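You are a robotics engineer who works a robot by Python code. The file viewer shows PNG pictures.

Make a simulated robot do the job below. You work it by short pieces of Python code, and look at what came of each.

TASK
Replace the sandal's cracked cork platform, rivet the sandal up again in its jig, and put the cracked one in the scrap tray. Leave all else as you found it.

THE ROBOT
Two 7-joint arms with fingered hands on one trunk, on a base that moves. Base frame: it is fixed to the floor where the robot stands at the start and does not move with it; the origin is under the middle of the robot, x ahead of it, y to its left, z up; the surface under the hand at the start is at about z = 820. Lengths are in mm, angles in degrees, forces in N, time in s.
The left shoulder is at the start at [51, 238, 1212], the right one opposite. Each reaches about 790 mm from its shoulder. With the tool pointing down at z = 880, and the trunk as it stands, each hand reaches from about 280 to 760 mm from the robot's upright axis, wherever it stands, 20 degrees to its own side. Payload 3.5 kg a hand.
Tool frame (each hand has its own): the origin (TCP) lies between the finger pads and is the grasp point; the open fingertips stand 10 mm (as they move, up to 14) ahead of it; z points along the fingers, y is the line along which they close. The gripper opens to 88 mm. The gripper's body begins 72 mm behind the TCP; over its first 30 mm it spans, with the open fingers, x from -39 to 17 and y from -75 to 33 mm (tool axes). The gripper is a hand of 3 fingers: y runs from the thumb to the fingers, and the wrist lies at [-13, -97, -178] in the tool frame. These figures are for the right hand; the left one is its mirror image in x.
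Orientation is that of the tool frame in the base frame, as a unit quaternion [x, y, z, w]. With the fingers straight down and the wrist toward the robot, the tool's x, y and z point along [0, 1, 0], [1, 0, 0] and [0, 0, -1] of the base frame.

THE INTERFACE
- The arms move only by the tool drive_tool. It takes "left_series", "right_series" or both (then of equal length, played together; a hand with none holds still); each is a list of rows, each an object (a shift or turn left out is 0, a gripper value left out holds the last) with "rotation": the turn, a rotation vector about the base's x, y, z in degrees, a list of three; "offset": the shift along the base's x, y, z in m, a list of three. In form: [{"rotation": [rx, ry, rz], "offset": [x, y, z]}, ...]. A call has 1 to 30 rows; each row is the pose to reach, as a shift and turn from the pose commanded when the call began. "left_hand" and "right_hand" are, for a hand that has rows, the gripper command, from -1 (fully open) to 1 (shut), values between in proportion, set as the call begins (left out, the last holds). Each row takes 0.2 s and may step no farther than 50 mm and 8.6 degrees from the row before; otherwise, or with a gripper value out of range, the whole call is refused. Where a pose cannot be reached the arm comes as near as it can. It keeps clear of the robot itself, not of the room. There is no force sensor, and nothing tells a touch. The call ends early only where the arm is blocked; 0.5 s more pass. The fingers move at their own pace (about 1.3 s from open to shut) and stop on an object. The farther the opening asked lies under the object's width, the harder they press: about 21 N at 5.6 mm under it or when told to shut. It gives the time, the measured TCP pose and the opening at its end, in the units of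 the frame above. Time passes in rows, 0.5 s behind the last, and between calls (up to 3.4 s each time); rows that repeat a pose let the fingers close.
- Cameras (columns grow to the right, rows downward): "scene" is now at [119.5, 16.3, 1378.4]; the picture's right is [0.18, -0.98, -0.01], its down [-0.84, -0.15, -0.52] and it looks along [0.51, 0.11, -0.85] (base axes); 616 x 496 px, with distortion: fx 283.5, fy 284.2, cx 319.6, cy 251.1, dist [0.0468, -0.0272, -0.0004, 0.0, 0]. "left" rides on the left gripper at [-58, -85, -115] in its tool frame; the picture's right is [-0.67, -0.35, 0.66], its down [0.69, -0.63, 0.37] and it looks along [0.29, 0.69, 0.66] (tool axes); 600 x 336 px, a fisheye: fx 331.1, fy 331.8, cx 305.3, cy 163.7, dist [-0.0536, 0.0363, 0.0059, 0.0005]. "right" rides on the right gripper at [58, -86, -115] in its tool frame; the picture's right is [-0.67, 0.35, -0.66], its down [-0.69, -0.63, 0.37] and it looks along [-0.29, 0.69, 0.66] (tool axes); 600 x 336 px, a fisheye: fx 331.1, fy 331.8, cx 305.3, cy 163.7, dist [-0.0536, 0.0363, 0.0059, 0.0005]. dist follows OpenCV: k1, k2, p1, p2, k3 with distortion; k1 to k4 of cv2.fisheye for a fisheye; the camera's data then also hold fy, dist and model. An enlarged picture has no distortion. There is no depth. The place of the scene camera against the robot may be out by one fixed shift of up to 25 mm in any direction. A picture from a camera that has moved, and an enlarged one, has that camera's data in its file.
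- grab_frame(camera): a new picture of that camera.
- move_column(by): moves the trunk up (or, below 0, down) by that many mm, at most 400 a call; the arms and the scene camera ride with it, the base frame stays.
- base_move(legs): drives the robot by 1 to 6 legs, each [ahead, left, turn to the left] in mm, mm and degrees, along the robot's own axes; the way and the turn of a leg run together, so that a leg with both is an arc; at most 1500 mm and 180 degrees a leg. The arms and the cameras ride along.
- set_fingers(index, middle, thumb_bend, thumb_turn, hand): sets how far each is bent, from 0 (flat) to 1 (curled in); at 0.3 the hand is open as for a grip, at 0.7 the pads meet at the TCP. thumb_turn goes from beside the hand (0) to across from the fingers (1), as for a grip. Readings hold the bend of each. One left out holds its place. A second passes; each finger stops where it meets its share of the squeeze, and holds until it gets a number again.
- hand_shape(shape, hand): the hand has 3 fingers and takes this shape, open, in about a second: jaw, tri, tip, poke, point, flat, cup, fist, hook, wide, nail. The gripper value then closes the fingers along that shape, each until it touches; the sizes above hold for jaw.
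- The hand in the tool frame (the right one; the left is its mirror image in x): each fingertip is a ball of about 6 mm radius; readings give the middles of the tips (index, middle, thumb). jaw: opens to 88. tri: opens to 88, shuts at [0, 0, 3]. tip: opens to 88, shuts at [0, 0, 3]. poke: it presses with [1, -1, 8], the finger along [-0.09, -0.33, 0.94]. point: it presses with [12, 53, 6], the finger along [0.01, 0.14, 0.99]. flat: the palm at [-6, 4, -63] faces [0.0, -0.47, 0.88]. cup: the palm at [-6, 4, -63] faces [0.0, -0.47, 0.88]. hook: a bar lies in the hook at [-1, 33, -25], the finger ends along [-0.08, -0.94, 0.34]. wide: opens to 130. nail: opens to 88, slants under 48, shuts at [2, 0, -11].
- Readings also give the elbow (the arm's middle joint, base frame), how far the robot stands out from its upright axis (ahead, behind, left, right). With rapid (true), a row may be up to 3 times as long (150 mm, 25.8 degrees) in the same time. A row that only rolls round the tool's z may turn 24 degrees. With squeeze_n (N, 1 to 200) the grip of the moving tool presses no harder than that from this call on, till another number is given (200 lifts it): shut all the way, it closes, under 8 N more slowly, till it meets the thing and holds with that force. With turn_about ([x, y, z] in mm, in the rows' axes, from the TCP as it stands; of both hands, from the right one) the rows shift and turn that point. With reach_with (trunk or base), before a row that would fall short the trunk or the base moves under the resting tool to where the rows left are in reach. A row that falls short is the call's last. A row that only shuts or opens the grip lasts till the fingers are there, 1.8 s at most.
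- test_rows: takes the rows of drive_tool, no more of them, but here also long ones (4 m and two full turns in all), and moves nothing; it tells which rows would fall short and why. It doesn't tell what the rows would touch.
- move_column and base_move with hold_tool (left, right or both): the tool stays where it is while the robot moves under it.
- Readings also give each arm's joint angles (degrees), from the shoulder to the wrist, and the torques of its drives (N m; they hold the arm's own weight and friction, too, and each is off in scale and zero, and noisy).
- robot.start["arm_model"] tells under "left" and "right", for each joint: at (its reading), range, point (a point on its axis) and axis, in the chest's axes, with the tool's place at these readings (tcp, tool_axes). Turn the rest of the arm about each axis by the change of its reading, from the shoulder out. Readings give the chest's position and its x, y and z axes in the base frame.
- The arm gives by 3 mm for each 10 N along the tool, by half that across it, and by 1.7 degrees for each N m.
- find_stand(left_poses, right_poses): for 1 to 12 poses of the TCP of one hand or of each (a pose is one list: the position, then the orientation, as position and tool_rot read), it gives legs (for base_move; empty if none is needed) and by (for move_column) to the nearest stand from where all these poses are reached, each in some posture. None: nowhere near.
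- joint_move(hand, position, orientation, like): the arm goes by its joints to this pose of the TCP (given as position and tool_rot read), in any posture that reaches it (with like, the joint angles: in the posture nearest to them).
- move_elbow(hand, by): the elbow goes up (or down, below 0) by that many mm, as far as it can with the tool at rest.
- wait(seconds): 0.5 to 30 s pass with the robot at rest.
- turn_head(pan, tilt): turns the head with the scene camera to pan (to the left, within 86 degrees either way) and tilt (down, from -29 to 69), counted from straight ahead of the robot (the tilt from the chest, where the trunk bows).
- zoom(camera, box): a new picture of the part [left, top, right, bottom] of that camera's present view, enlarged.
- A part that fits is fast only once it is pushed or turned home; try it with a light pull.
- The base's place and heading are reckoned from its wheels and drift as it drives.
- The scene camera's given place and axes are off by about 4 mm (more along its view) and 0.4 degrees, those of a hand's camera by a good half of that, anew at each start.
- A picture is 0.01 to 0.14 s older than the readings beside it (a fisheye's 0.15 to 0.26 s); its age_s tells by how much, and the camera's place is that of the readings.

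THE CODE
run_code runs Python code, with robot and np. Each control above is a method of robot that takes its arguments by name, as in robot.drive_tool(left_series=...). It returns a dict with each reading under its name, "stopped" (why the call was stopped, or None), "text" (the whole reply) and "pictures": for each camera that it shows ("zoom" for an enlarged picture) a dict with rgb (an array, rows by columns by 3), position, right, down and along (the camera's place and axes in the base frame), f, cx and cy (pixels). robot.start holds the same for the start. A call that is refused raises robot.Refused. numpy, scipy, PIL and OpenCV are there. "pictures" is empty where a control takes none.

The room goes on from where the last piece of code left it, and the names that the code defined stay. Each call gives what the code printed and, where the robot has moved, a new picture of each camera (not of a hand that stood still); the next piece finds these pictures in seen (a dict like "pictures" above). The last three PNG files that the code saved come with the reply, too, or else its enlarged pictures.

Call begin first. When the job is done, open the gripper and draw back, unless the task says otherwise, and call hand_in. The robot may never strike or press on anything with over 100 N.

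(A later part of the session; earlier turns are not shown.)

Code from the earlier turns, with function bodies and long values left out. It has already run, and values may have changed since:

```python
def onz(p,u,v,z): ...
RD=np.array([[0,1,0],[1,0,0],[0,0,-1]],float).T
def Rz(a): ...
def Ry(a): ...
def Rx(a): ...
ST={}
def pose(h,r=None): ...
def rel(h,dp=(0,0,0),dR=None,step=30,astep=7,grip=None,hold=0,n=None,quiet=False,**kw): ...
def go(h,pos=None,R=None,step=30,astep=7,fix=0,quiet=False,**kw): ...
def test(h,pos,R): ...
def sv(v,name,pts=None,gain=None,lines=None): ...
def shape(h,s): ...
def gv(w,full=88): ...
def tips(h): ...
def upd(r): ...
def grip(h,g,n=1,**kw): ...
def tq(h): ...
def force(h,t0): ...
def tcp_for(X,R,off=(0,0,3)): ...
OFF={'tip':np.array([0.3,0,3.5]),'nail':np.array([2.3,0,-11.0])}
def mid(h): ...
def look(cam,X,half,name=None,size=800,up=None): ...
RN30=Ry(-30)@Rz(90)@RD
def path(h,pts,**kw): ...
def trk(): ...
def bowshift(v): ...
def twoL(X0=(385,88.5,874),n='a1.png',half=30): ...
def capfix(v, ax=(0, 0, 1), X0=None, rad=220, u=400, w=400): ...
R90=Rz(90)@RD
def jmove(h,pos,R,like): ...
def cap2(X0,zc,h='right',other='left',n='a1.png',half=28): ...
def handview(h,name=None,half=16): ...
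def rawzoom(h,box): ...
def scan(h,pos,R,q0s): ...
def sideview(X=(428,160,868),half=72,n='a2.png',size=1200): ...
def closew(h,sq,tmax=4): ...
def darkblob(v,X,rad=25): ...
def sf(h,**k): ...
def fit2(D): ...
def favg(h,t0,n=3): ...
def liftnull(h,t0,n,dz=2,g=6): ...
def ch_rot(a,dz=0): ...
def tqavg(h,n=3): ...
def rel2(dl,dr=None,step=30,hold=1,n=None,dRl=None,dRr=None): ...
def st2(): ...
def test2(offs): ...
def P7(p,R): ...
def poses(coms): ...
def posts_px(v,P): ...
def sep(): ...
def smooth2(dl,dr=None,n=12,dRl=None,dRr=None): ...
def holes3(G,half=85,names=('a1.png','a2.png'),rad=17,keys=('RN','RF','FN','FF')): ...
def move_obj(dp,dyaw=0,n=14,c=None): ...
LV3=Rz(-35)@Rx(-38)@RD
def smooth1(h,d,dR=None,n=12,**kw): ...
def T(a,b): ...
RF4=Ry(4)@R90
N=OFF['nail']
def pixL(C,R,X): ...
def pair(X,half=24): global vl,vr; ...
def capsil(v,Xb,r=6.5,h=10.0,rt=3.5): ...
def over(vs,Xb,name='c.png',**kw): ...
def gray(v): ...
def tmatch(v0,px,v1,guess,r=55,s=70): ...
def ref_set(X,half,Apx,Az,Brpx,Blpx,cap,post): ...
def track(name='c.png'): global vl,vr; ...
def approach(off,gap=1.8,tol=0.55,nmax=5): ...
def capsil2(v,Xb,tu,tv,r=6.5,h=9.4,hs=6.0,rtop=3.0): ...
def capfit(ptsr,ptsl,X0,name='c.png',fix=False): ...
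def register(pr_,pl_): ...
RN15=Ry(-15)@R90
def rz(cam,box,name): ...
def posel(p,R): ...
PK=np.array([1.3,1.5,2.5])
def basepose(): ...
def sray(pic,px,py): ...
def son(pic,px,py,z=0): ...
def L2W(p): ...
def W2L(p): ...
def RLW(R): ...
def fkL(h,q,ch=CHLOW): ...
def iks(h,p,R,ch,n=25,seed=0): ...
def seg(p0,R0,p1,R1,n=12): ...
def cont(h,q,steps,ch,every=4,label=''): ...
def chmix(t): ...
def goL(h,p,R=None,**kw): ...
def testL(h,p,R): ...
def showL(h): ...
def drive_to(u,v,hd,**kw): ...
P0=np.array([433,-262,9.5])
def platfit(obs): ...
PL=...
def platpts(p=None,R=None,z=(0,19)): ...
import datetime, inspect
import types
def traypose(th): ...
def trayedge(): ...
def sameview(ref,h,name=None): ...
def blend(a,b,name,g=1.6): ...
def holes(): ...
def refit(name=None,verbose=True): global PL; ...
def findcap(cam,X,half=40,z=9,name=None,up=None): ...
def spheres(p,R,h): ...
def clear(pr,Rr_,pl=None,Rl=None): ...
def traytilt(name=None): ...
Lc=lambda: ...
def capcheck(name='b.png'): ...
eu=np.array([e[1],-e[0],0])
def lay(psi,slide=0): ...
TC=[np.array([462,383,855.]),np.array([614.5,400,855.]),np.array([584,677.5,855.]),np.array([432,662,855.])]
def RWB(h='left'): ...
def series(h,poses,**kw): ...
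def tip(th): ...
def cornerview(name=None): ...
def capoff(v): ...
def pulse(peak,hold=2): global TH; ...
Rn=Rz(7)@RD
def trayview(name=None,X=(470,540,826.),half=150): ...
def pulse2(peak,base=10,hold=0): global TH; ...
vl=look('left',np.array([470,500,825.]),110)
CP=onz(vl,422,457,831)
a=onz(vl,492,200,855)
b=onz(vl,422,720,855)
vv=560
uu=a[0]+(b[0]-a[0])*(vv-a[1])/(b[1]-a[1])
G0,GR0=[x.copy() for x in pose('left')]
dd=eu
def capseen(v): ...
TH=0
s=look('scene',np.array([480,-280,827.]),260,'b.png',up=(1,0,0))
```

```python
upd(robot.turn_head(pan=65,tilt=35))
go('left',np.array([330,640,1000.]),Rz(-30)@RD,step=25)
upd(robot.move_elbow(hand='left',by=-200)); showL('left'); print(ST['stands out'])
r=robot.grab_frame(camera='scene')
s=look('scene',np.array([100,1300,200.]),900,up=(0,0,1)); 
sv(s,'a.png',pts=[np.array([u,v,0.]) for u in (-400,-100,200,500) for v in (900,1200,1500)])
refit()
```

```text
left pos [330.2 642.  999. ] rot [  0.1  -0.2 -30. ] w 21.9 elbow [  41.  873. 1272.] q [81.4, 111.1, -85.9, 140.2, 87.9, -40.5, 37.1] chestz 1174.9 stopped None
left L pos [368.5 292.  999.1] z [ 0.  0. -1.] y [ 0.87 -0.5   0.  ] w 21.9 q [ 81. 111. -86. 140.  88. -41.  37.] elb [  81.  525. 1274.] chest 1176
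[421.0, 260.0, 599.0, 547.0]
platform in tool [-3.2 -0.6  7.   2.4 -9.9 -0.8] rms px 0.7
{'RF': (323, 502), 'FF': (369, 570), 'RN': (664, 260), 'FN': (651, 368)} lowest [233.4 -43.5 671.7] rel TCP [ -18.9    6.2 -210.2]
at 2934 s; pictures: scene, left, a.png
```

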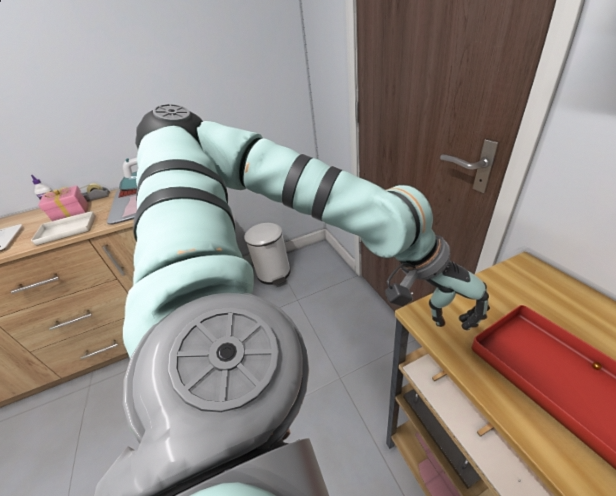

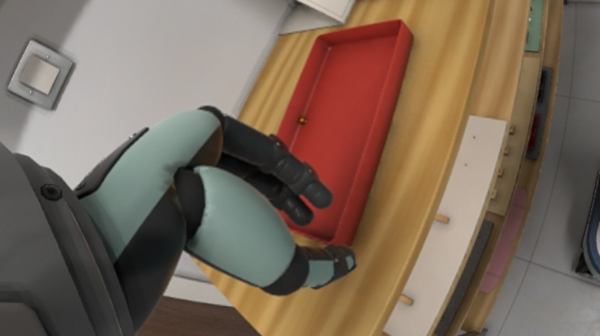

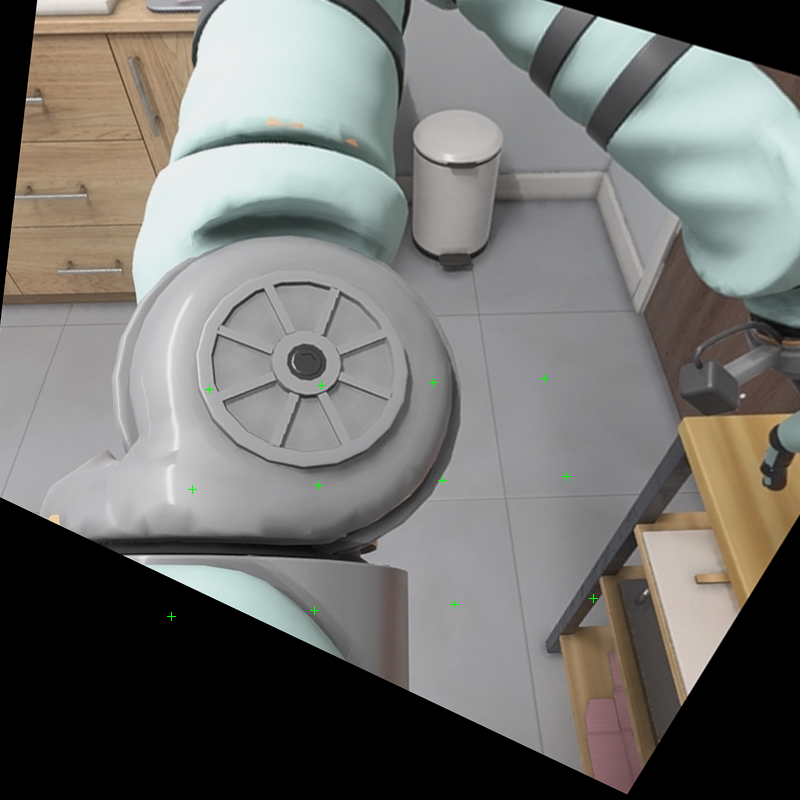

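```python
upd(robot.turn_head(pan=-10,tilt=48))
drive_to(-130,930,0)
s=look('scene',np.array([450,740,820.]),170,up=(1,0,0)); sv(s,'a.png',pts=TC+[np.array([365,817,820.])])
TOE=np.array([449.9,-464.9,0.])
def parkpose(beta,toe_u,vc=748,dz=0,yaw=0):
    Rp=Rz(yaw)@Ry(beta)@Rz(90)          # platform in W; toe down by beta
    Rt=Rp@PL[0].T
    Xtoe=np.array([toe_u,vc,820+dz])+Rz(yaw)@np.array([0,449.9-433,0.])
    XP0=Xtoe+Rp@(P0-TOE)
    return XP0-Rt@PL[1],Rt
for beta,tu in ((80,440),(65,465),(45,495),(25,525),(10,540),(0,543)):
    p,R=parkpose(beta,tu); print(beta,p.round(),R[:,2].round(2),R[:,1].round(2))
```

```text
base None [-137.   915.9   -0.3]
80 [ 413.  750. 1029.] [ 0.21  0.17 -0.96] [ 0.98 -0.02  0.21]
65 [ 385.  750. 1015.] [ 0.45  0.17 -0.87] [ 0.89 -0.02  0.46]
45 [353. 750. 976.] [ 0.73  0.17 -0.67] [ 0.68 -0.02  0.73]
25 [338. 750. 918.] [ 0.91  0.17 -0.38] [ 0.39 -0.02  0.92]
10 [335. 750. 866.] [ 0.98  0.17 -0.13] [ 0.13 -0.02  0.99]
0 [333. 750. 830.] [0.98 0.17 0.04] [-0.04 -0.02  1.  ]
at 2940 s; pictures: scene, right, left, a.png
```

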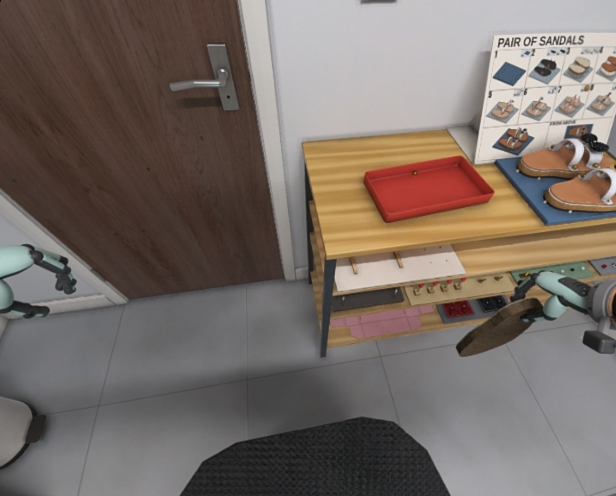

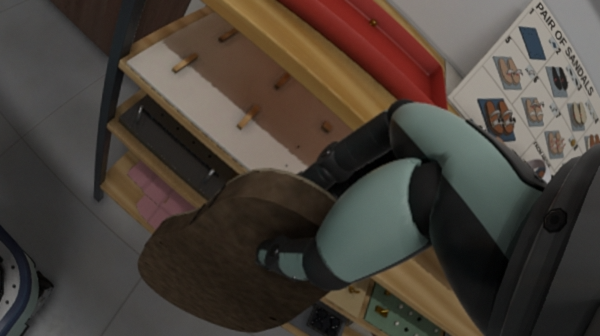

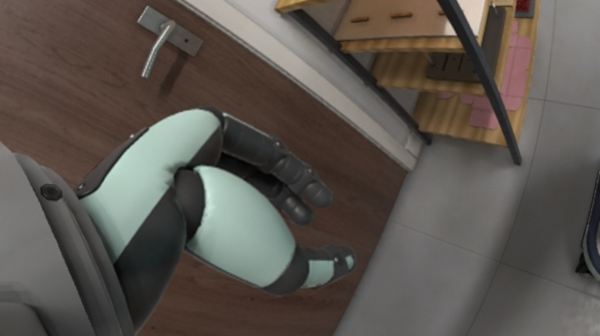

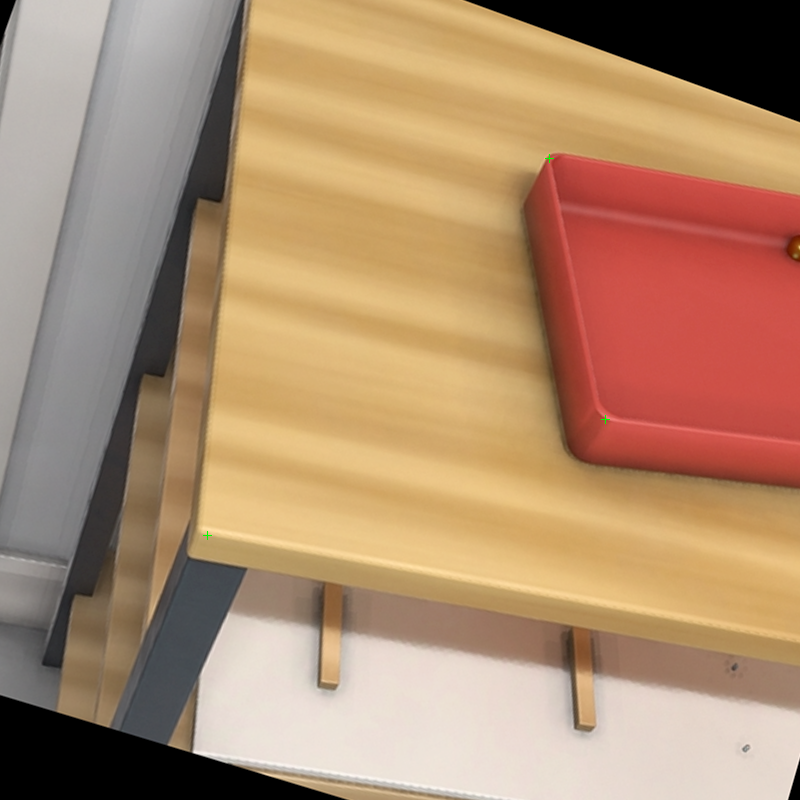

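```python
go('right',np.array([270,640,1075.]),Rx(8)@RD,step=20); showL('right')
p,R=parkpose(80,440,dz=25)
go('right',p,R,step=15,astep=4); showL('right')
for beta,tu in ((65,465),(45,495),(25,525),(10,540),(0,545)):
    test('right',*parkpose(beta,tu))
refit()
```

```text
right pos [ 269.   638.  1076.1] rot [ 8.2 -0.2  0.2] w 8.8 elbow [ -13.  387. 1201.] q [30.2, 92.4, -6.4, 136.0, 101.6, -85.1, 85.0] chestz 1176.8 stopped None
right L pos [ 406.9 -276.4 1076.1] z [ 0.    0.14 -0.99] y [1.   0.01 0.  ] w 8.8 q [ 30.  92.  -6. 136. 102. -85.  85.] elb [ 126. -529. 1201.] chest 1177
right pos [ 411.9  751.7 1052.4] rot [ 10.  -12.3  -0.2] w 8.1 elbow [ 139.  479. 1100.] q [58.0, 55.8, -34.7, 117.6, 71.2, -96.7, 93.5] chestz 1175.0 stopped None
right L pos [ 549.7 -161.2 1052.4] z [ 0.21  0.17 -0.96] y [ 0.98 -0.02  0.21] w 8.1 q [ 58.  56. -35. 118.  71. -97.  94.] elb [ 278. -435. 1100.] chest 1175
every row is in reach
right fingertips at the last pose, as now bent (base frame): [[660.0, 607.0, 1016.0], [656.0, 593.0, 1015.0], [638.0, 610.0, 1005.0]]
every row is in reach
right fingertips at the last pose, as now bent (base frame): [[629.0, 619.0, 981.0], [626.0, 604.0, 979.0], [612.0, 620.0, 963.0]]
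every row is in reach
right fingertips at the last pose, as now bent (base frame): [[613.0, 625.0, 925.0], [610.0, 610.0, 925.0], [603.0, 623.0, 903.0]]
every row is in reach
right fingertips at the last pose, as now bent (base frame): [[608.0, 627.0, 875.0], [605.0, 613.0, 875.0], [603.0, 623.0, 851.0]]
every row is in reach
right fingertips at the last pose, as now bent (base frame): [[606.0, 628.0, 839.0], [603.0, 613.0, 840.0], [605.0, 622.0, 815.0]]
platform in tool [-3.7 -0.7  5.4  4.  -9.5 -2. ] rms px 0.2
{'RF': (334, 509), 'FF': (380, 583), 'RN': (672, 259), 'FN': (663, 371)} lowest [432.4 766.9 844.2] rel TCP [  20.5   15.4 -208. ]
at 2948 s; pictures: scene, right, 4169_zoom.png
```

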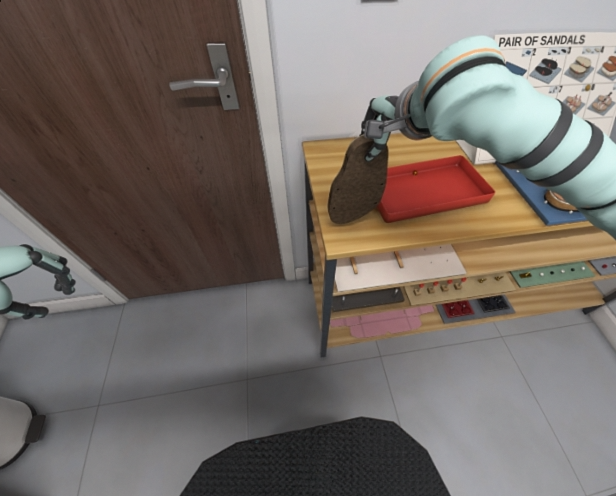

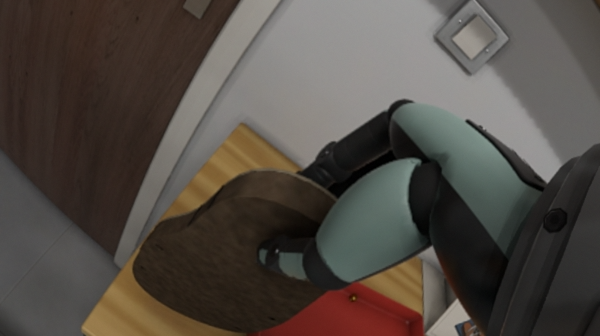

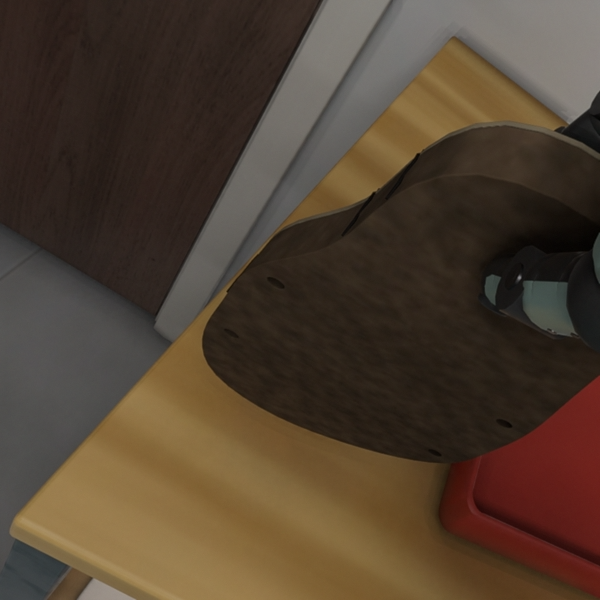

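```python
for beta,tu in ((65,465),(45,495),(25,525),(10,540)):
    go('right',*parkpose(beta,tu,dz=6),step=8,astep=2.5)
    refit(verbose=False)
showL('right')
s=look('scene',np.array([430,750,840.]),170,up=(1,0,0)); B,Tp=platpts(); sv(s,'a.png',pts=list(Tp))
print(B[:,2].min(), B[:,0].min(), B[:,1].min(), B[:,1].max())
```

```text
right pos [ 386.6  751.3 1020.9] rot [  9.6 -28.8   0.1] w 8.1 elbow [  94.  465. 1048.] q [42.5, 55.5, -35.8, 130.5, 39.4, -88.0, 97.8] chestz 1175.0 stopped None
platform in tool [-4.7 -2.8  4.9  5.4 -9.9  1.5] rms px 0.2
right pos [353.1 751.6 982.4] rot [  8.8 -50.5   5.5] w 8.2 elbow [ 21. 453. 994.] q [23.9, 54.3, -42.4, 133.2, -12.7, -67.6, 102.9] chestz 1175.0 stopped None
platform in tool [-9.  -4.1  6.5  5.  -6.8 -3.9] rms px 6.0
right pos [339.  756.7 928.4] rot [  8.4 -69.8   0.2] w 8.8 elbow [-24. 497. 937.] q [14.3, 41.8, -49.5, 116.4, -61.6, -68.1, 129.9] chestz 1175.1 stopped None
platform in tool [-5.8 -1.6  7.5  8.2 -9.3 -1.6] rms px 1.5
right pos [334.2 751.1 872.7] rot [  9.1 -87.9   5.8] w 8.9 elbow [-20. 528. 920.] q [15.8, 35.1, -54.3, 88.9, -90.8, -83.7, 166.2] chestz 1175.1 stopped None
platform in tool [ -7.5 -11.5   8.1   1.7  -7.7  -0. ] rms px 6.6
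right L pos [ 472.1 -162.4  872.7] z [ 0.99  0.17 -0.03] y [ 0.04 -0.04  1.  ] w 8.9 q [ 16.  35. -54.  89. -91. -84. 166.] elb [ 119. -388.  916.] chest 1175
838.3813519803981 311.2221636513755 694.2407959736398 804.9244473067708
at 2959 s; pictures: scene, right, a.png
```

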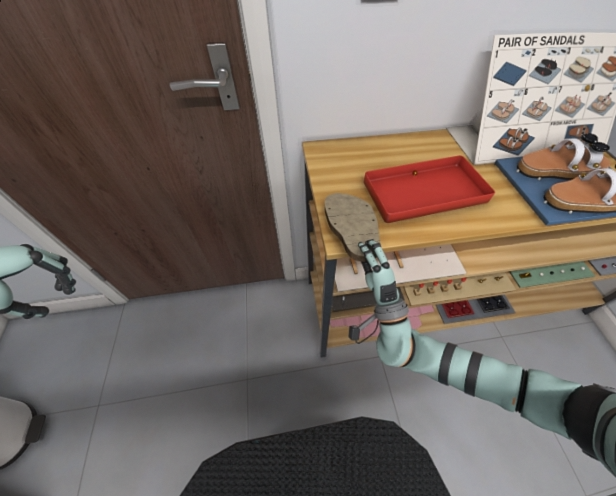

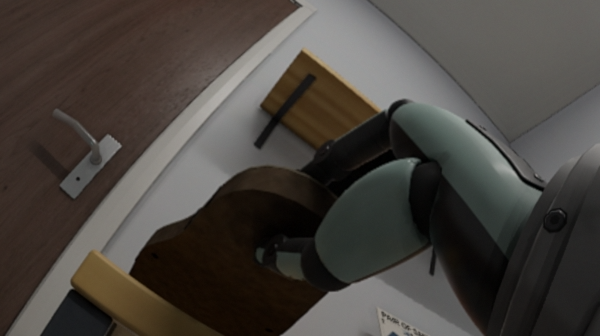

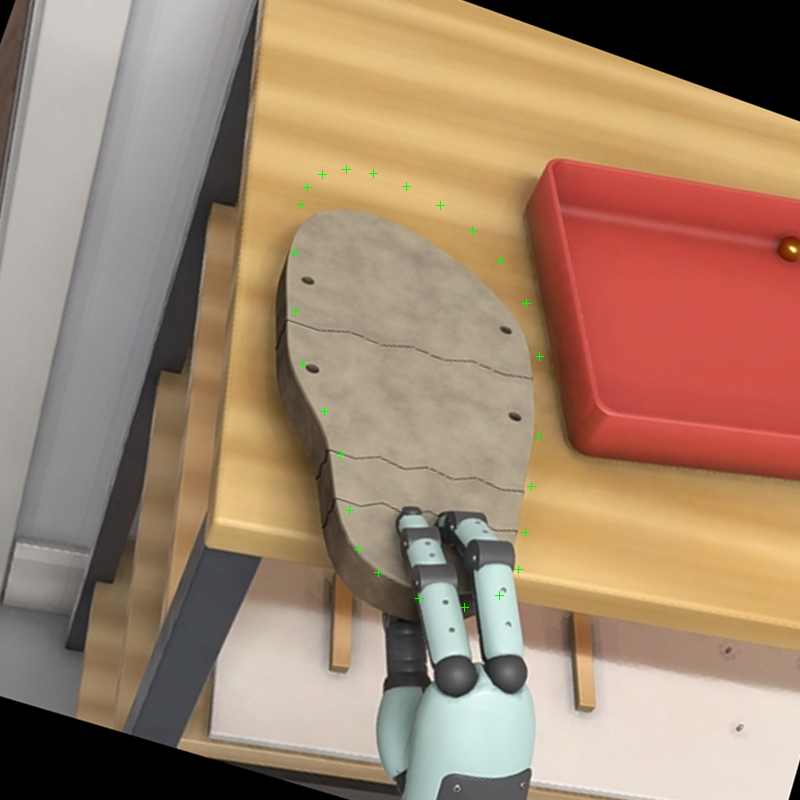

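```python
p,R=pose('right')
t1=tq('right')
go('right',np.array([336,750,845.]),R,step=4)
print(np.round(force('right',t1),1))
t1=tq('right')
for i in range(9):
    rel('right',(0,0,-2),step=2,quiet=True,hold=1)
    F=force('right',t1); print(pose('right')[0].round(1),np.round(F,1))
    if F[2]>1.8 or pose('right')[0][2]<829: break
s=look('scene',np.array([430,750,840.]),170,'a.png',up=(1,0,0))
vr=look('right',np.array([360,750,825.]),80); sv(vr,'b.png',gain=2.5)
```

```text
right pos [335.9 750.7 845.5] rot [  9.1 -88.1   5.7] w 9.1 elbow [-13. 542. 911.] q [17.0, 32.2, -55.8, 80.5, -91.1, -88.3, 172.3] chestz 1175.6 stopped None
[-0.6 -0.3  1.3]
[336.  752.6 844.8] [ 0.4 -0.   0. ]
[335.9 750.8 842.8] [1.2 0.4 0. ]
[335.6 747.  838.5] [ 1.1  0.4 -0. ]
[336.4 747.6 839.2] [0.1 0.1 0.3]
[335.8 746.4 838. ] [0.9 0.2 0.5]
[336.4 747.3 836.2] [0.2 0.1 0.2]
[336.4 747.3 836.3] [0.5 0.4 0.1]
[336.  746.3 832.7] [0.7 0.6 1.9]
at 2970 s; pictures: scene, right, a.png, b.png
```

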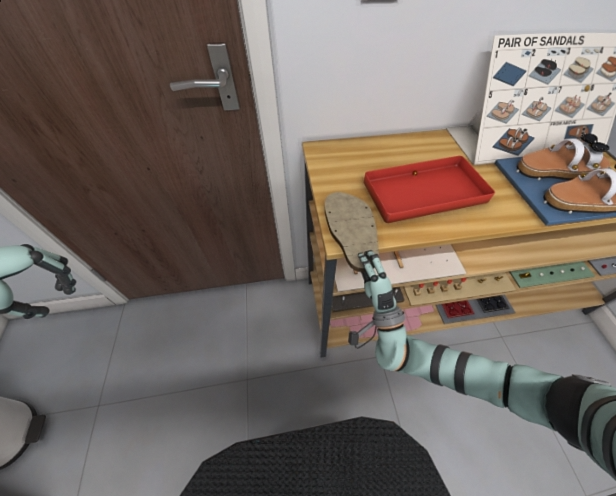

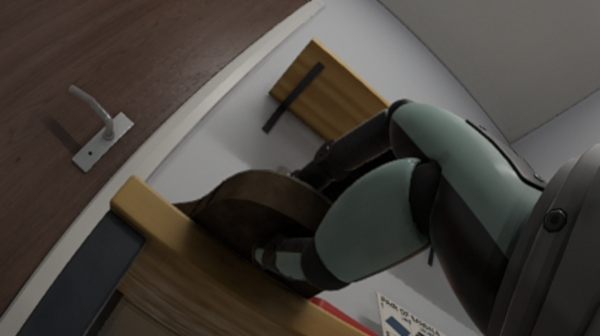

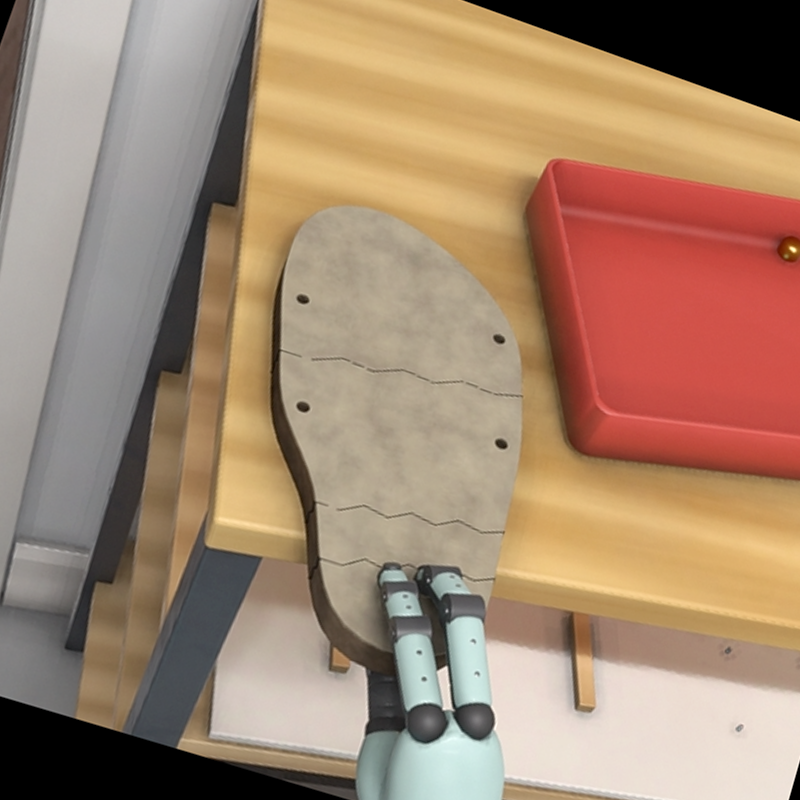

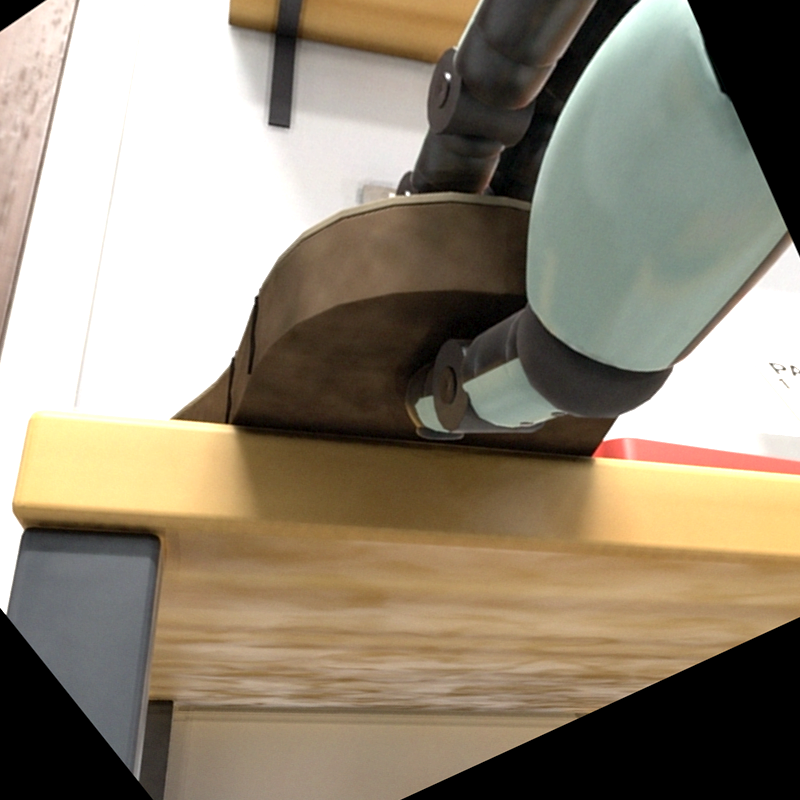

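```python
smooth1('right',(8,0,-0.5),n=5)
grip('right',gv(48),n=6,squeeze_n=14)
s=look('scene',np.array([430,750,840.]),170,'b.png',up=(1,0,0))
p,R=pose('right')
test('right',p+[-70,-12,0],R)
rel('right',(-70,-12,0),step=7)
s=look('scene',np.array([430,750,840.]),170,'a.png',up=(1,0,0))
```

```text
right pos [336.1 746.2 832.6] rot [  7.1 -87.1   5.5] w 8.6 elbow [ -2. 542. 913.] q [19.1, 32.9, -59.9, 78.1, -85.9, -92.2, 172.3] chestz 1174.6 stopped None
grip -0.091 w 49.8 [0.48, 0.48, 0.46, 1.0] [[4.0, 29.8, 3.1], [-8.7, 30.3, 3.9], [0.0, -31.0, 2.6]] [335.8 743.7 830.4]
every row is in reach
right fingertips at the last pose, as now bent (base frame): [[536.0, 635.0, 860.0], [533.0, 621.0, 860.0], [533.0, 632.0, 799.0]]
right pos [266.1 731.4 830.2] rot [  6.9 -86.8   5.5] w 49.8 elbow [-59. 518. 916.] q [8.8, 37.2, -59.1, 87.9, -90.1, -94.9, 171.0] chestz 1174.8 stopped None
at 2978 s; pictures: scene, right, b.png, a.png
```

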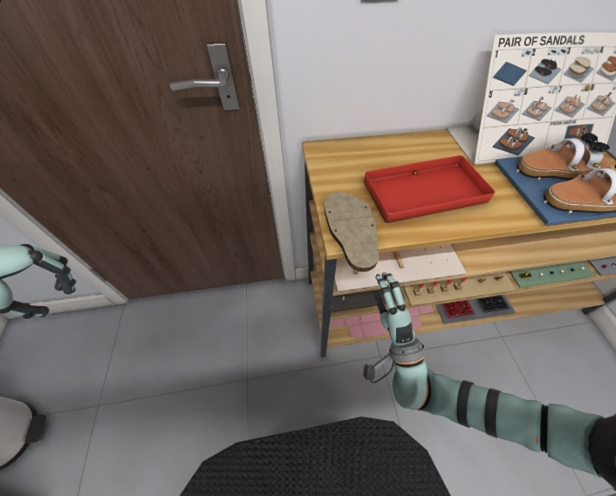

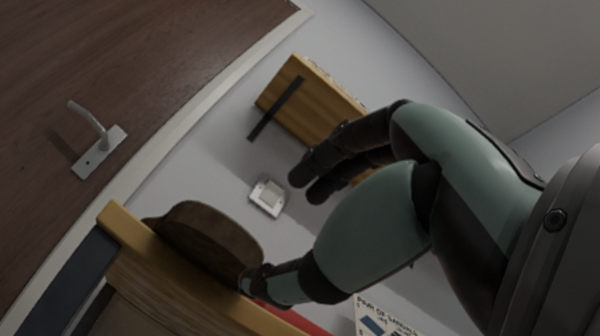

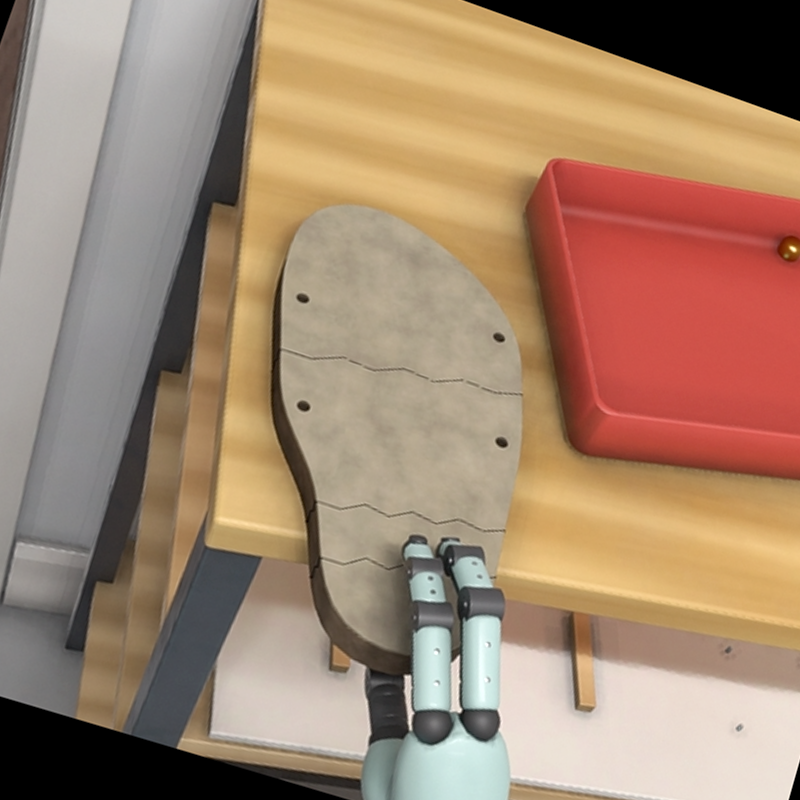

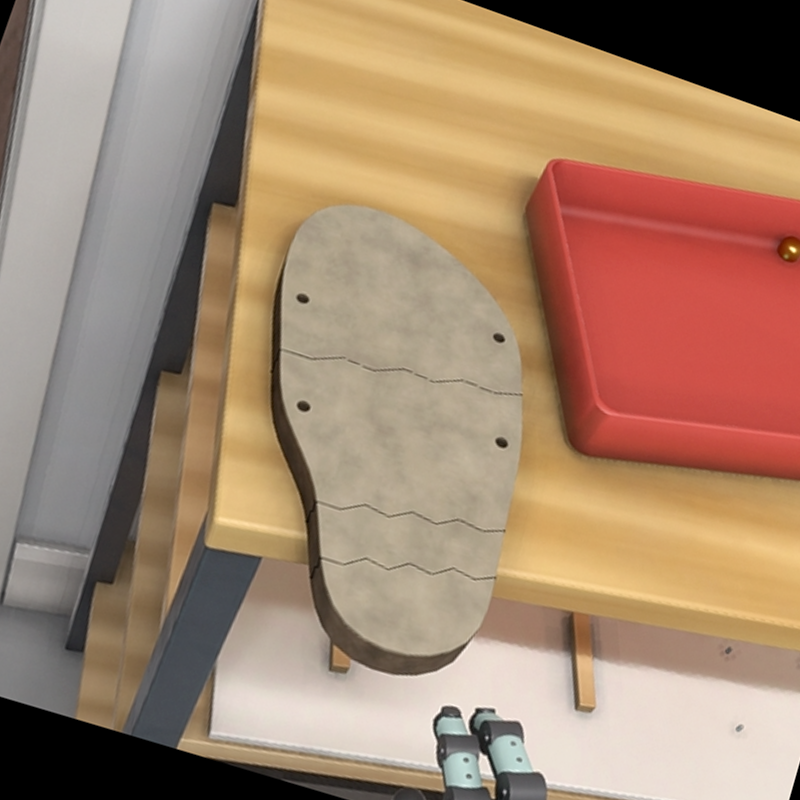

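```python
go('right',np.array([250,640,900.]),Ry(-60)@RD,step=15,astep=4)
go('right',np.array([300,600,980.]),Ry(-15)@RD,step=15,astep=5); showL('right')
fs=[(int(f.__code__.co_filename[4:]) if f.__code__.co_filename.startswith('code') else -1,n,str(inspect.signature(f))) for n,f in globals().items() if isinstance(f,types.FunctionType)]
for x in sorted(fs): 
    if x[0]>=0: print(x)
print(OFF,N,R90,RF4,RN15,RN30,LV3,PK if 'PK' in globals() else None)
```

```text
right pos [252.  638.4 900.5] rot [ -0.2 -59.9   0. ] w 49.8 elbow [ -98.  413. 1028.] q [-2.3, 66.2, -47.9, 129.4, -55.6, -75.7, 137.4] chestz 1173.6 stopped None
right pos [297.9 599.6 978.3] rot [  0.1 -15.3   0.1] w 49.8 elbow [ -29.  384. 1208.] q [27.6, 98.2, -35.3, 139.2, 45.7, -60.5, 97.5] chestz 1175.2 stopped None
right L pos [ 436.5 -314.   978.3] z [ 0.26  0.   -0.96] y [0.96 0.01 0.26] w 49.8 q [ 28.  98. -35. 139.  46. -60.  98.] elb [ 111. -531. 1208.] chest 1175
(1, 'save', '(p, name)')
(5, 'camR', '(p)')
(5, 'onz', '(p, u, v, z)')
(5, 'proj', '(p, X)')
(5, 'ray', '(p, u, v)')
(5, 'tri', '(obs)')
(7, 'Rx', '(a)')
(7, 'Ry', '(a)')
(7, 'Rz', '(a)')
(7, 'chest', '(r)')
(7, 'fk_chest', '(h, q, pts=False)')
(7, 'ik', '(h, pos, R, ch, q0, w=0.02)')
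(9, 'camW', '(p)')
(9, 'chestW', '()')
(9, 'grab', '(cam, name=None)')
(9, 'pose', '(h, r=None)')
(9, 'toB', '(p)')
(9, 'toW', '(p)')
(9, 'zoom', '(cam, box, name=None)')
(10, 'go', '(h, pos=None, R=None, step=30, astep=7, fix=0, quiet=False, **kw)')
(10, 'rel', '(h, dp=(0, 0, 0), dR=None, step=30, astep=7, grip=None, hold=0, n=None, quiet=False, **kw)')
(10, 'rows_for', '(dp, dR, step=30, astep=7, n=None)')
(10, 'show', '(h)')
(10, 'test', '(h, pos, R)')
(11, '_look', '(cam, X, half, name=None, size=800, up=None, base=None)')
(11, 'sv', '(v, name, pts=None, gain=None, lines=None)')
(14, 'goldblob', '(v, u, w, rad=70)')
(15, 'BA', '(OBS, sp=2.5, sr=0.3, sm=0.3, perview=False, verbose=True)')
(15, '_corr', '(v, c=None)')
(16, '_look2', '(cam, X, half, name=None, size=800, up=None)')
(16, 'f', '(w, full=88)')
(16, 'gv', '(w, full=88)')
(16, 'shape', '(h, s)')
(19, 'montage', '(ims, name, w=500)')
(19, 'tips', '(h)')
(21, 'calview', '(h, pos, R, name=None)')
(21, 'grip', '(h, g, n=1, **kw)')
(21, 'settle', '(t=0.8)')
(21, 'upd', '(r)')
(26, 'ortho', '(v, z, u0, u1, v0, v1, s=4, name=None, grid=20, pts=None, lines=None)')
(29, 'force', '(h, t0)')
(29, 'jac', '(h)')
(29, 'steps', '(h, d, n, t0=None, ref=None)')
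(29, 'tq', '(h)')
(30, 'tcp_for', '(X, R, off=(0, 0, 3))')
(35, 'onu', '(p, u, w, uu)')
(35, 'onv', '(p, u, w, vv)')
(37, 'avgpos', '(h)')
(40, 'mid', '(h)')
(40, 'press_down', '(h, Ft, step=1.5, nmax=14, t0=None, verbose=True)')
(46, 'fitcap', '(items, x0, free_tilt=True, shift=True)')
(46, 'goldmask', '(v, u, w, rad)')
(46, 'hull_of', '(v, X)')
(54, 'pry', '(h, pivot, deg, n=1)')
(60, 'corr', '(v, c=None)')
(60, 'fs', '(x)')
(60, 'look', '(cam, X, half, name=None, size=800, up=None)')
(61, 'turn', '(h, pivot, dR, dp=(0, 0, 0), step=10, astep=4, **kw)')
(71, 'put_cap', "(u, v_, R, name='z1.png', zmat=822.5)")
(76, 'tug', '(h, seq, **kw)')
(78, 'fitcap2', '(items, c0, ax0)')
(78, 'overlay', '(v, X, n)')
(98, 'bore', '(v, u=400, w=400, rad=250)')
(103, 'pinch', '(h, sq, tmax=5.0, verbose=True)')
(114, 'capz', '()')
(118, 'two', "(X0=(384.5, 88, 872), zc=870.5, n='a1.png', half=25)")
(120, 'held', "(h='right', name=None, half=20)")
(125, 'path', '(h, pts, **kw)')
(127, 'bowshift', '(v)')
(127, 'trk', '()')
(129, 'twoL', "(X0=(385, 88.5, 874), n='a1.png', half=30)")
(131, 'capfix', '(v, ax=(0, 0, 1), X0=None, rad=220, u=400, w=400)')
(138, 'jmove', '(h, pos, R, like)')
(150, 'cap2', "(X0, zc, h='right', other='left', n='a1.png', half=28)")
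(152, 'handview', '(h, name=None, half=16)')
(152, 'rawzoom', '(h, box)')
(155, 'scan', '(h, pos, R, q0s)')
(158, 'sideview', "(X=(428, 160, 868), half=72, n='a2.png', size=1200)")
(161, 'closew', '(h, sq, tmax=4)')
(172, 'darkblob', '(v, X, rad=25)')
(183, 'sf', '(h, **k)')
(185, 'fit2', '(D)')
(198, 'favg', '(h, t0, n=3)')
(201, 'liftnull', '(h, t0, n, dz=2, g=6)')
(209, 'ch_rot', '(a, dz=0)')
(212, 'tqavg', '(h, n=3)')
(214, 'rel2', '(dl, dr=None, step=30, hold=1, n=None, dRl=None, dRr=None)')
(214, 'st2', '()')
(215, 'test2', '(offs)')
(216, 'P7', '(p, R)')
(216, 'poses', '(coms)')
(217, 'posts_px', '(v, P)')
(219, 'sep', '()')
(224, 'smooth2', '(dl, dr=None, n=12, dRl=None, dRr=None)')
(232, 'holes3', "(G, half=85, names=('a1.png', 'a2.png'), rad=17, keys=('RN', 'RF', 'FN', 'FF'))")
(232, 'move_obj', '(dp, dyaw=0, n=14, c=None)')
(257, 'smooth1', '(h, d, dR=None, n=12, **kw)')
(272, 'T', '(a, b)')
(284, 'pixL', '(C, R, X)')
(288, 'pair', '(X, half=24)')
(289, 'capsil', '(v, Xb, r=6.5, h=10.0, rt=3.5)')
(289, 'over', "(vs, Xb, name='c.png', **kw)")
(290, 'gray', '(v)')
(290, 'ref_set', '(X, half, Apx, Az, Brpx, Blpx, cap, post)')
(290, 'tmatch', '(v0, px, v1, guess, r=55, s=70)')
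(290, 'track', "(name='c.png')")
(301, 'approach', '(off, gap=1.8, tol=0.55, nmax=5)')
(313, 'capfit', "(ptsr, ptsl, X0, name='c.png', fix=False)")
(313, 'capsil2', '(v, Xb, tu, tv, r=6.5, h=9.4, hs=6.0, rtop=3.0)')
(314, 'register', '(pr_, pl_)')
(327, 'rz', '(cam, box, name)')
(329, 'posel', '(p, R)')
(342, 'basepose', '()')
(343, 'son', '(pic, px, py, z=0)')
(343, 'sray', '(pic, px, py)')
(345, 'L2W', '(p)')
(345, 'RLW', '(R)')
(345, 'W2L', '(p)')
(345, 'fkL', '(h, q, ch=(array([127.08,   1.63, 887.7 ]), array([[ 0.86,  0.  ,  0.51],\n       [-0.  ,  1.  , -0.  ],\n       [-0.51, -0.  ,  0.86]])))')
(345, 'iks', '(h, p, R, ch, n=25, seed=0)')
(346, 'chmix', '(t)')
(346, 'cont', "(h, q, steps, ch, every=4, label='')")
(346, 'seg', '(p0, R0, p1, R1, n=12)')
(347, 'goL', '(h, p, R=None, **kw)')
(347, 'showL', '(h)')
(347, 'testL', '(h, p, R)')
(350, 'drive_to', '(u, v, hd, **kw)')
(361, 'platfit', '(obs)')
(361, 'platpts', '(p=None, R=None, z=(0, 19))')
(369, 'traypose', '(th)')
(373, 'trayedge', '()')
(379, 'blend', '(a, b, name, g=1.6)')
(379, 'sameview', '(ref, h, name=None)')
(388, 'holes', '()')
(394, 'findcap', '(cam, X, half=40, z=9, name=None, up=None)')
(394, 'refit', '(name=None, verbose=True)')
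(398, 'TT', '(a, b)')
(400, 'clear', '(pr, Rr_, pl=None, Rl=None)')
(400, 'spheres', '(p, R, h)')
(413, 'Lc', '()')
(413, 'traytilt', '(name=None)')
(415, 'capcheck', "(name='b.png')")
(423, 'lay', '(psi, slide=0)')
(428, 'RWB', "(h='left')")
(428, 'cornerview', '(name=None)')
(428, 'series', '(h, poses, **kw)')
(428, 'tip', '(th)')
(429, 'capoff', '(v)')
(429, 'pulse', '(peak, hold=2)')
(434, 'pulse2', '(peak, base=10, hold=0)')
(434, 'trayview', '(name=None, X=(470, 540, 826.0), half=150)')
(437, 'capseen', '(v)')
(440, 'parkpose', '(beta, toe_u, vc=748, dz=0, yaw=0)')
{'tip': array([0.3, 0. , 3.5]), 'nail': array([  2.3,   0. , -11. ])} [  2.3   0.  -11. ] [[-1.  0.  0.]
 [ 0.  1.  0.]
 [ 0.  0. -1.]] [[-1.    0.   -0.07]
 [ 0.    1.    0.  ]
 [ 0.07 -0.   -1.  ]] [[-0.97  0.    0.26]
 [ 0.    1.    0.  ]
 [-0.26  0.   -0.97]] [[-0.87  0.    0.5 ]
 [ 0.    1.    0.  ]
 [-0.5   0.   -0.87]] [[ 0.45  0.82 -0.35]
 [ 0.65 -0.57 -0.5 ]
 [-0.62  0.   -0.79]] [1.3 1.5 2.5]
at 2982 s; pictures: scene, right
```

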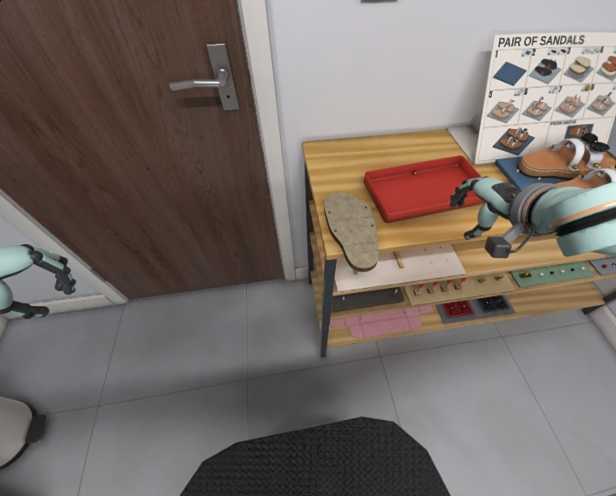

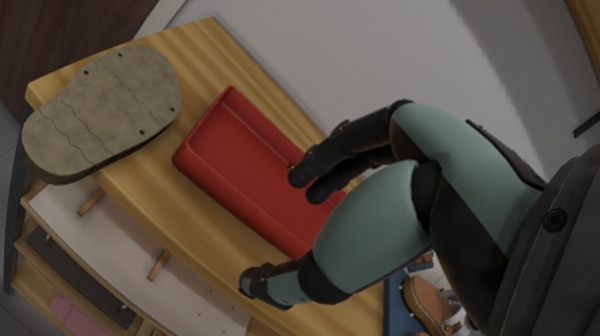

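```python
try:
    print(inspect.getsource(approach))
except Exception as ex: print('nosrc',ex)
def allnames(co):
    s=set(co.co_names)
    for c in co.co_consts:
        if hasattr(c,'co_names'): s|=allnames(c)
    return s
for n in ['look','corr','_look','cap2','held','pinch','press_down','ref_set','track','approach','register','capfit','pair','T','tips','mid','grip','force','go','rel','smooth1','capfix','tcp_for']:
    fn=globals()[n]
    print(n,[(g,type(globals()[g]).__name__) for g in sorted(allnames(fn.__code__)) if g in globals() and not isinstance(globals()[g],(types.ModuleType,))])
```

```text
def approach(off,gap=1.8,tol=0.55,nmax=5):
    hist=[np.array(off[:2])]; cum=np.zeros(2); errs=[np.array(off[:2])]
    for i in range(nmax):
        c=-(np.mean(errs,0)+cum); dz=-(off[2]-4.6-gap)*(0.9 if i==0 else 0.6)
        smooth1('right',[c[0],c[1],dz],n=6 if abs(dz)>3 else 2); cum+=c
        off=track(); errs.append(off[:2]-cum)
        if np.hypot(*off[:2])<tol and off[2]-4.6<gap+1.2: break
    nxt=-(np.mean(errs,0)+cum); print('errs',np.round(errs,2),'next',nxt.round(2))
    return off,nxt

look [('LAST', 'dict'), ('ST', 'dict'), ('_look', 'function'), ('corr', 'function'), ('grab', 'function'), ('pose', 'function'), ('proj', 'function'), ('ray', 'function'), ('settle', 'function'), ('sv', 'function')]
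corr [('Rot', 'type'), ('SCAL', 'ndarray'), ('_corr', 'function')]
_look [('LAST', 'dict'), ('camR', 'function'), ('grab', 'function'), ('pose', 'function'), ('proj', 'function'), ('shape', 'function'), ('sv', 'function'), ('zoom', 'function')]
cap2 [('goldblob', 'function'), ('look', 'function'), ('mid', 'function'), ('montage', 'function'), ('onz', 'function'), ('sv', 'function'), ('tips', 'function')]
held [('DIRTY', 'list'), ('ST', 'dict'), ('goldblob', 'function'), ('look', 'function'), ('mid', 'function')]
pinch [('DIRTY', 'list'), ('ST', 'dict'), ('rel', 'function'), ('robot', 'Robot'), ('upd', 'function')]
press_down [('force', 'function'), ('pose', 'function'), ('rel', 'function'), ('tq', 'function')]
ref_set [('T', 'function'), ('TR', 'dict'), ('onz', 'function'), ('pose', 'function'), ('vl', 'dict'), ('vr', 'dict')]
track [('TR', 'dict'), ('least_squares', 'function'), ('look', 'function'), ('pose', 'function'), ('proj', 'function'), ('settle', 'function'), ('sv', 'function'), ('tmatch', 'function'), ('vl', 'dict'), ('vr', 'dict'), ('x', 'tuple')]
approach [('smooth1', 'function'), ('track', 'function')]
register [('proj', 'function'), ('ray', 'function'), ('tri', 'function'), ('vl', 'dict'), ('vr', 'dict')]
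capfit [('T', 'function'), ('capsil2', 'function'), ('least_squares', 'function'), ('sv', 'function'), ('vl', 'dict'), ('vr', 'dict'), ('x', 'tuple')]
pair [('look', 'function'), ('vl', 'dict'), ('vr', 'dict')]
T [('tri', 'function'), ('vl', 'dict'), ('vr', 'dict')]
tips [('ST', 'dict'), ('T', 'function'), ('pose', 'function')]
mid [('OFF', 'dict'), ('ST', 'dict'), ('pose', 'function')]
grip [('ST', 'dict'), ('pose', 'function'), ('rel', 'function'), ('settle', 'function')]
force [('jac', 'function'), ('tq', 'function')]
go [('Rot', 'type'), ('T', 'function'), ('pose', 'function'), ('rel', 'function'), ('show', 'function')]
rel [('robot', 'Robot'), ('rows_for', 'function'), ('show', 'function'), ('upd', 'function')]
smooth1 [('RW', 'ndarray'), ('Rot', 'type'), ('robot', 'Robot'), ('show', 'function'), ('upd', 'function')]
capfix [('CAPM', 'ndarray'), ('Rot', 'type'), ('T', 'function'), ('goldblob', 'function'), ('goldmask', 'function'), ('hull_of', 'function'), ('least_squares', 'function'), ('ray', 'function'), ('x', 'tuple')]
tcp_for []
at 2982 s; pictures: none, as the robot has not moved
```

```python
goL('right',(430,-200,980),Ry(-20)@Rz(70)@RD,step=20,astep=6)
drive_to(-60,700,0)
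drive_to(10,480,0)
upd(robot.turn_head(pan=5,tilt=50))
shape('right','nail'); grip('right',gv(26),n=2,squeeze_n=5)
s=look('scene',np.array([590,527,828.]),60,'c.png',up=(1,0,0))
RW30=Rz(6.5)@RN30
test('right',tcp_for([590,527,835],RW30,N),RW30)
showL('right')
```

```text
right pos [293.6 715.  981.4] rot [-12.1 -17.3  69.2] w 49.8 elbow [  35.  400. 1194.] q [53.5, 88.1, -53.8, 131.5, 87.7, -39.5, -3.5] chestz 1175.2 stopped None
base None [-58.7 702.8   0. ]
base None [ 11.3 476.7   0.1]
nail 75.4 [0.32, 0.9, 0.35, 0.98] [[0.3, 49.5, 1.6], [-6.9, -3.1, -34.7], [-0.3, -49.8, 1.0]]
grip 0.409 w 26.1 [0.7, 0.93, 0.5, 1.0] [[0.5, 18.5, -11.5], [-7.6, -3.4, -39.8], [1.7, -18.5, -12.7]] [438.  274.5 981.3]
every row is in reach
right fingertips at the last pose, as now bent (base frame): [[765.0, 342.0, 836.0], [752.0, 323.0, 865.0], [755.0, 306.0, 837.0]]
right L pos [ 426.4 -203.2  981.3] z [ 0.34  0.   -0.94] y [0.33 0.94 0.12] w 26.1 q [ 54.  88. -54. 132.  88. -39.  -3.] elb [ 167. -520. 1194.] chest 1174
at 2995 s; pictures: scene, right, left, c.png
```

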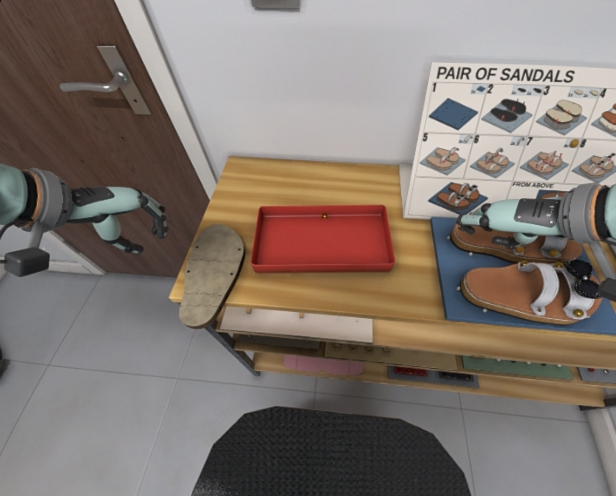

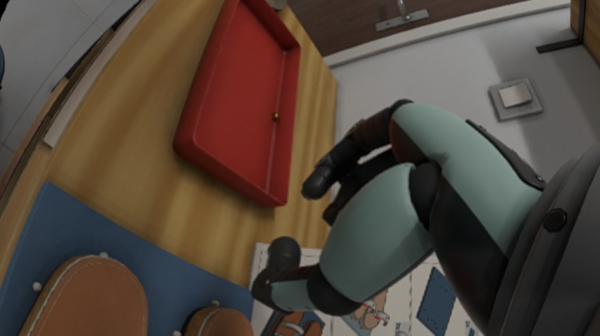

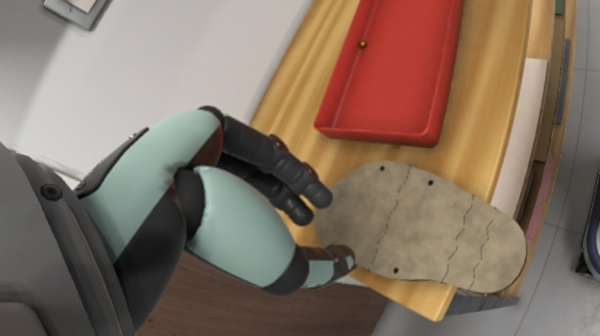

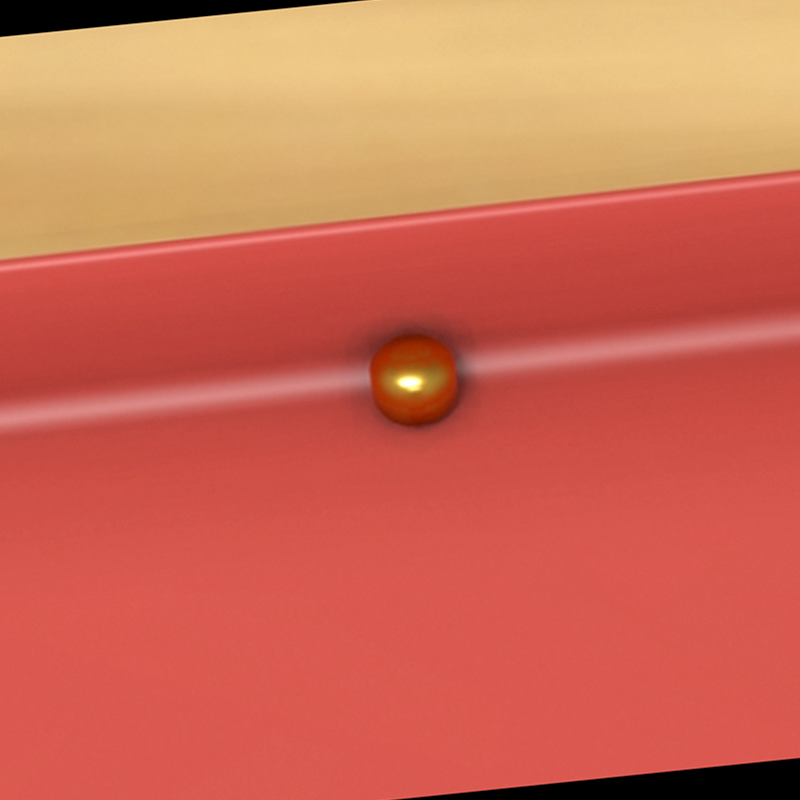

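```python
CP=onz(s,414,381,828); print(CP)
RW35=Rz(6.5)@Ry(-35)@R90
go('left',np.array([600,690,915.]),Rz(-80)@RD,step=25,astep=6)
go('right',tcp_for(CP+[-30,-40,95],RW35,N),RW35,step=25,astep=5)
go('right',tcp_for(CP+[-12,-1,32],RW35,N),RW35,step=12)
pair(CP+[-5,0,20],45)
print(tips('right'),mid('right'))
```

```text
[593.49 524.86 828.  ]
left pos [600.6 689.5 916. ] rot [ -0.3   0.  -80. ] w 21.9 elbow [ 326.  877. 1152.] q [76.3, 53.3, -73.8, 62.3, 144.4, -71.8, -48.4] chestz 1176.7 stopped None
right pos [569.  486.3 916.7] rot [-26.3 -29.1  93. ] w 26.1 elbow [ 340.  136. 1091.] q [69.5, 38.6, -66.0, 92.4, 76.6, -45.9, -27.2] chestz 1176.1 stopped None
right pos [591.7 524.4 850.9] rot [-26.2 -29.4  93.3] w 26.1 elbow [ 342.  190. 1059.] q [67.4, 26.7, -68.3, 75.1, 75.8, -38.1, -38.6] chestz 1176.1 stopped None
[[582.67 541.84 860.14]
 [575.68 518.98 887.97]
 [585.28 504.9  860.43]] [583.62 523.33 858.7 ]
at 3003 s; pictures: scene, right, left, a.png, b.png
```

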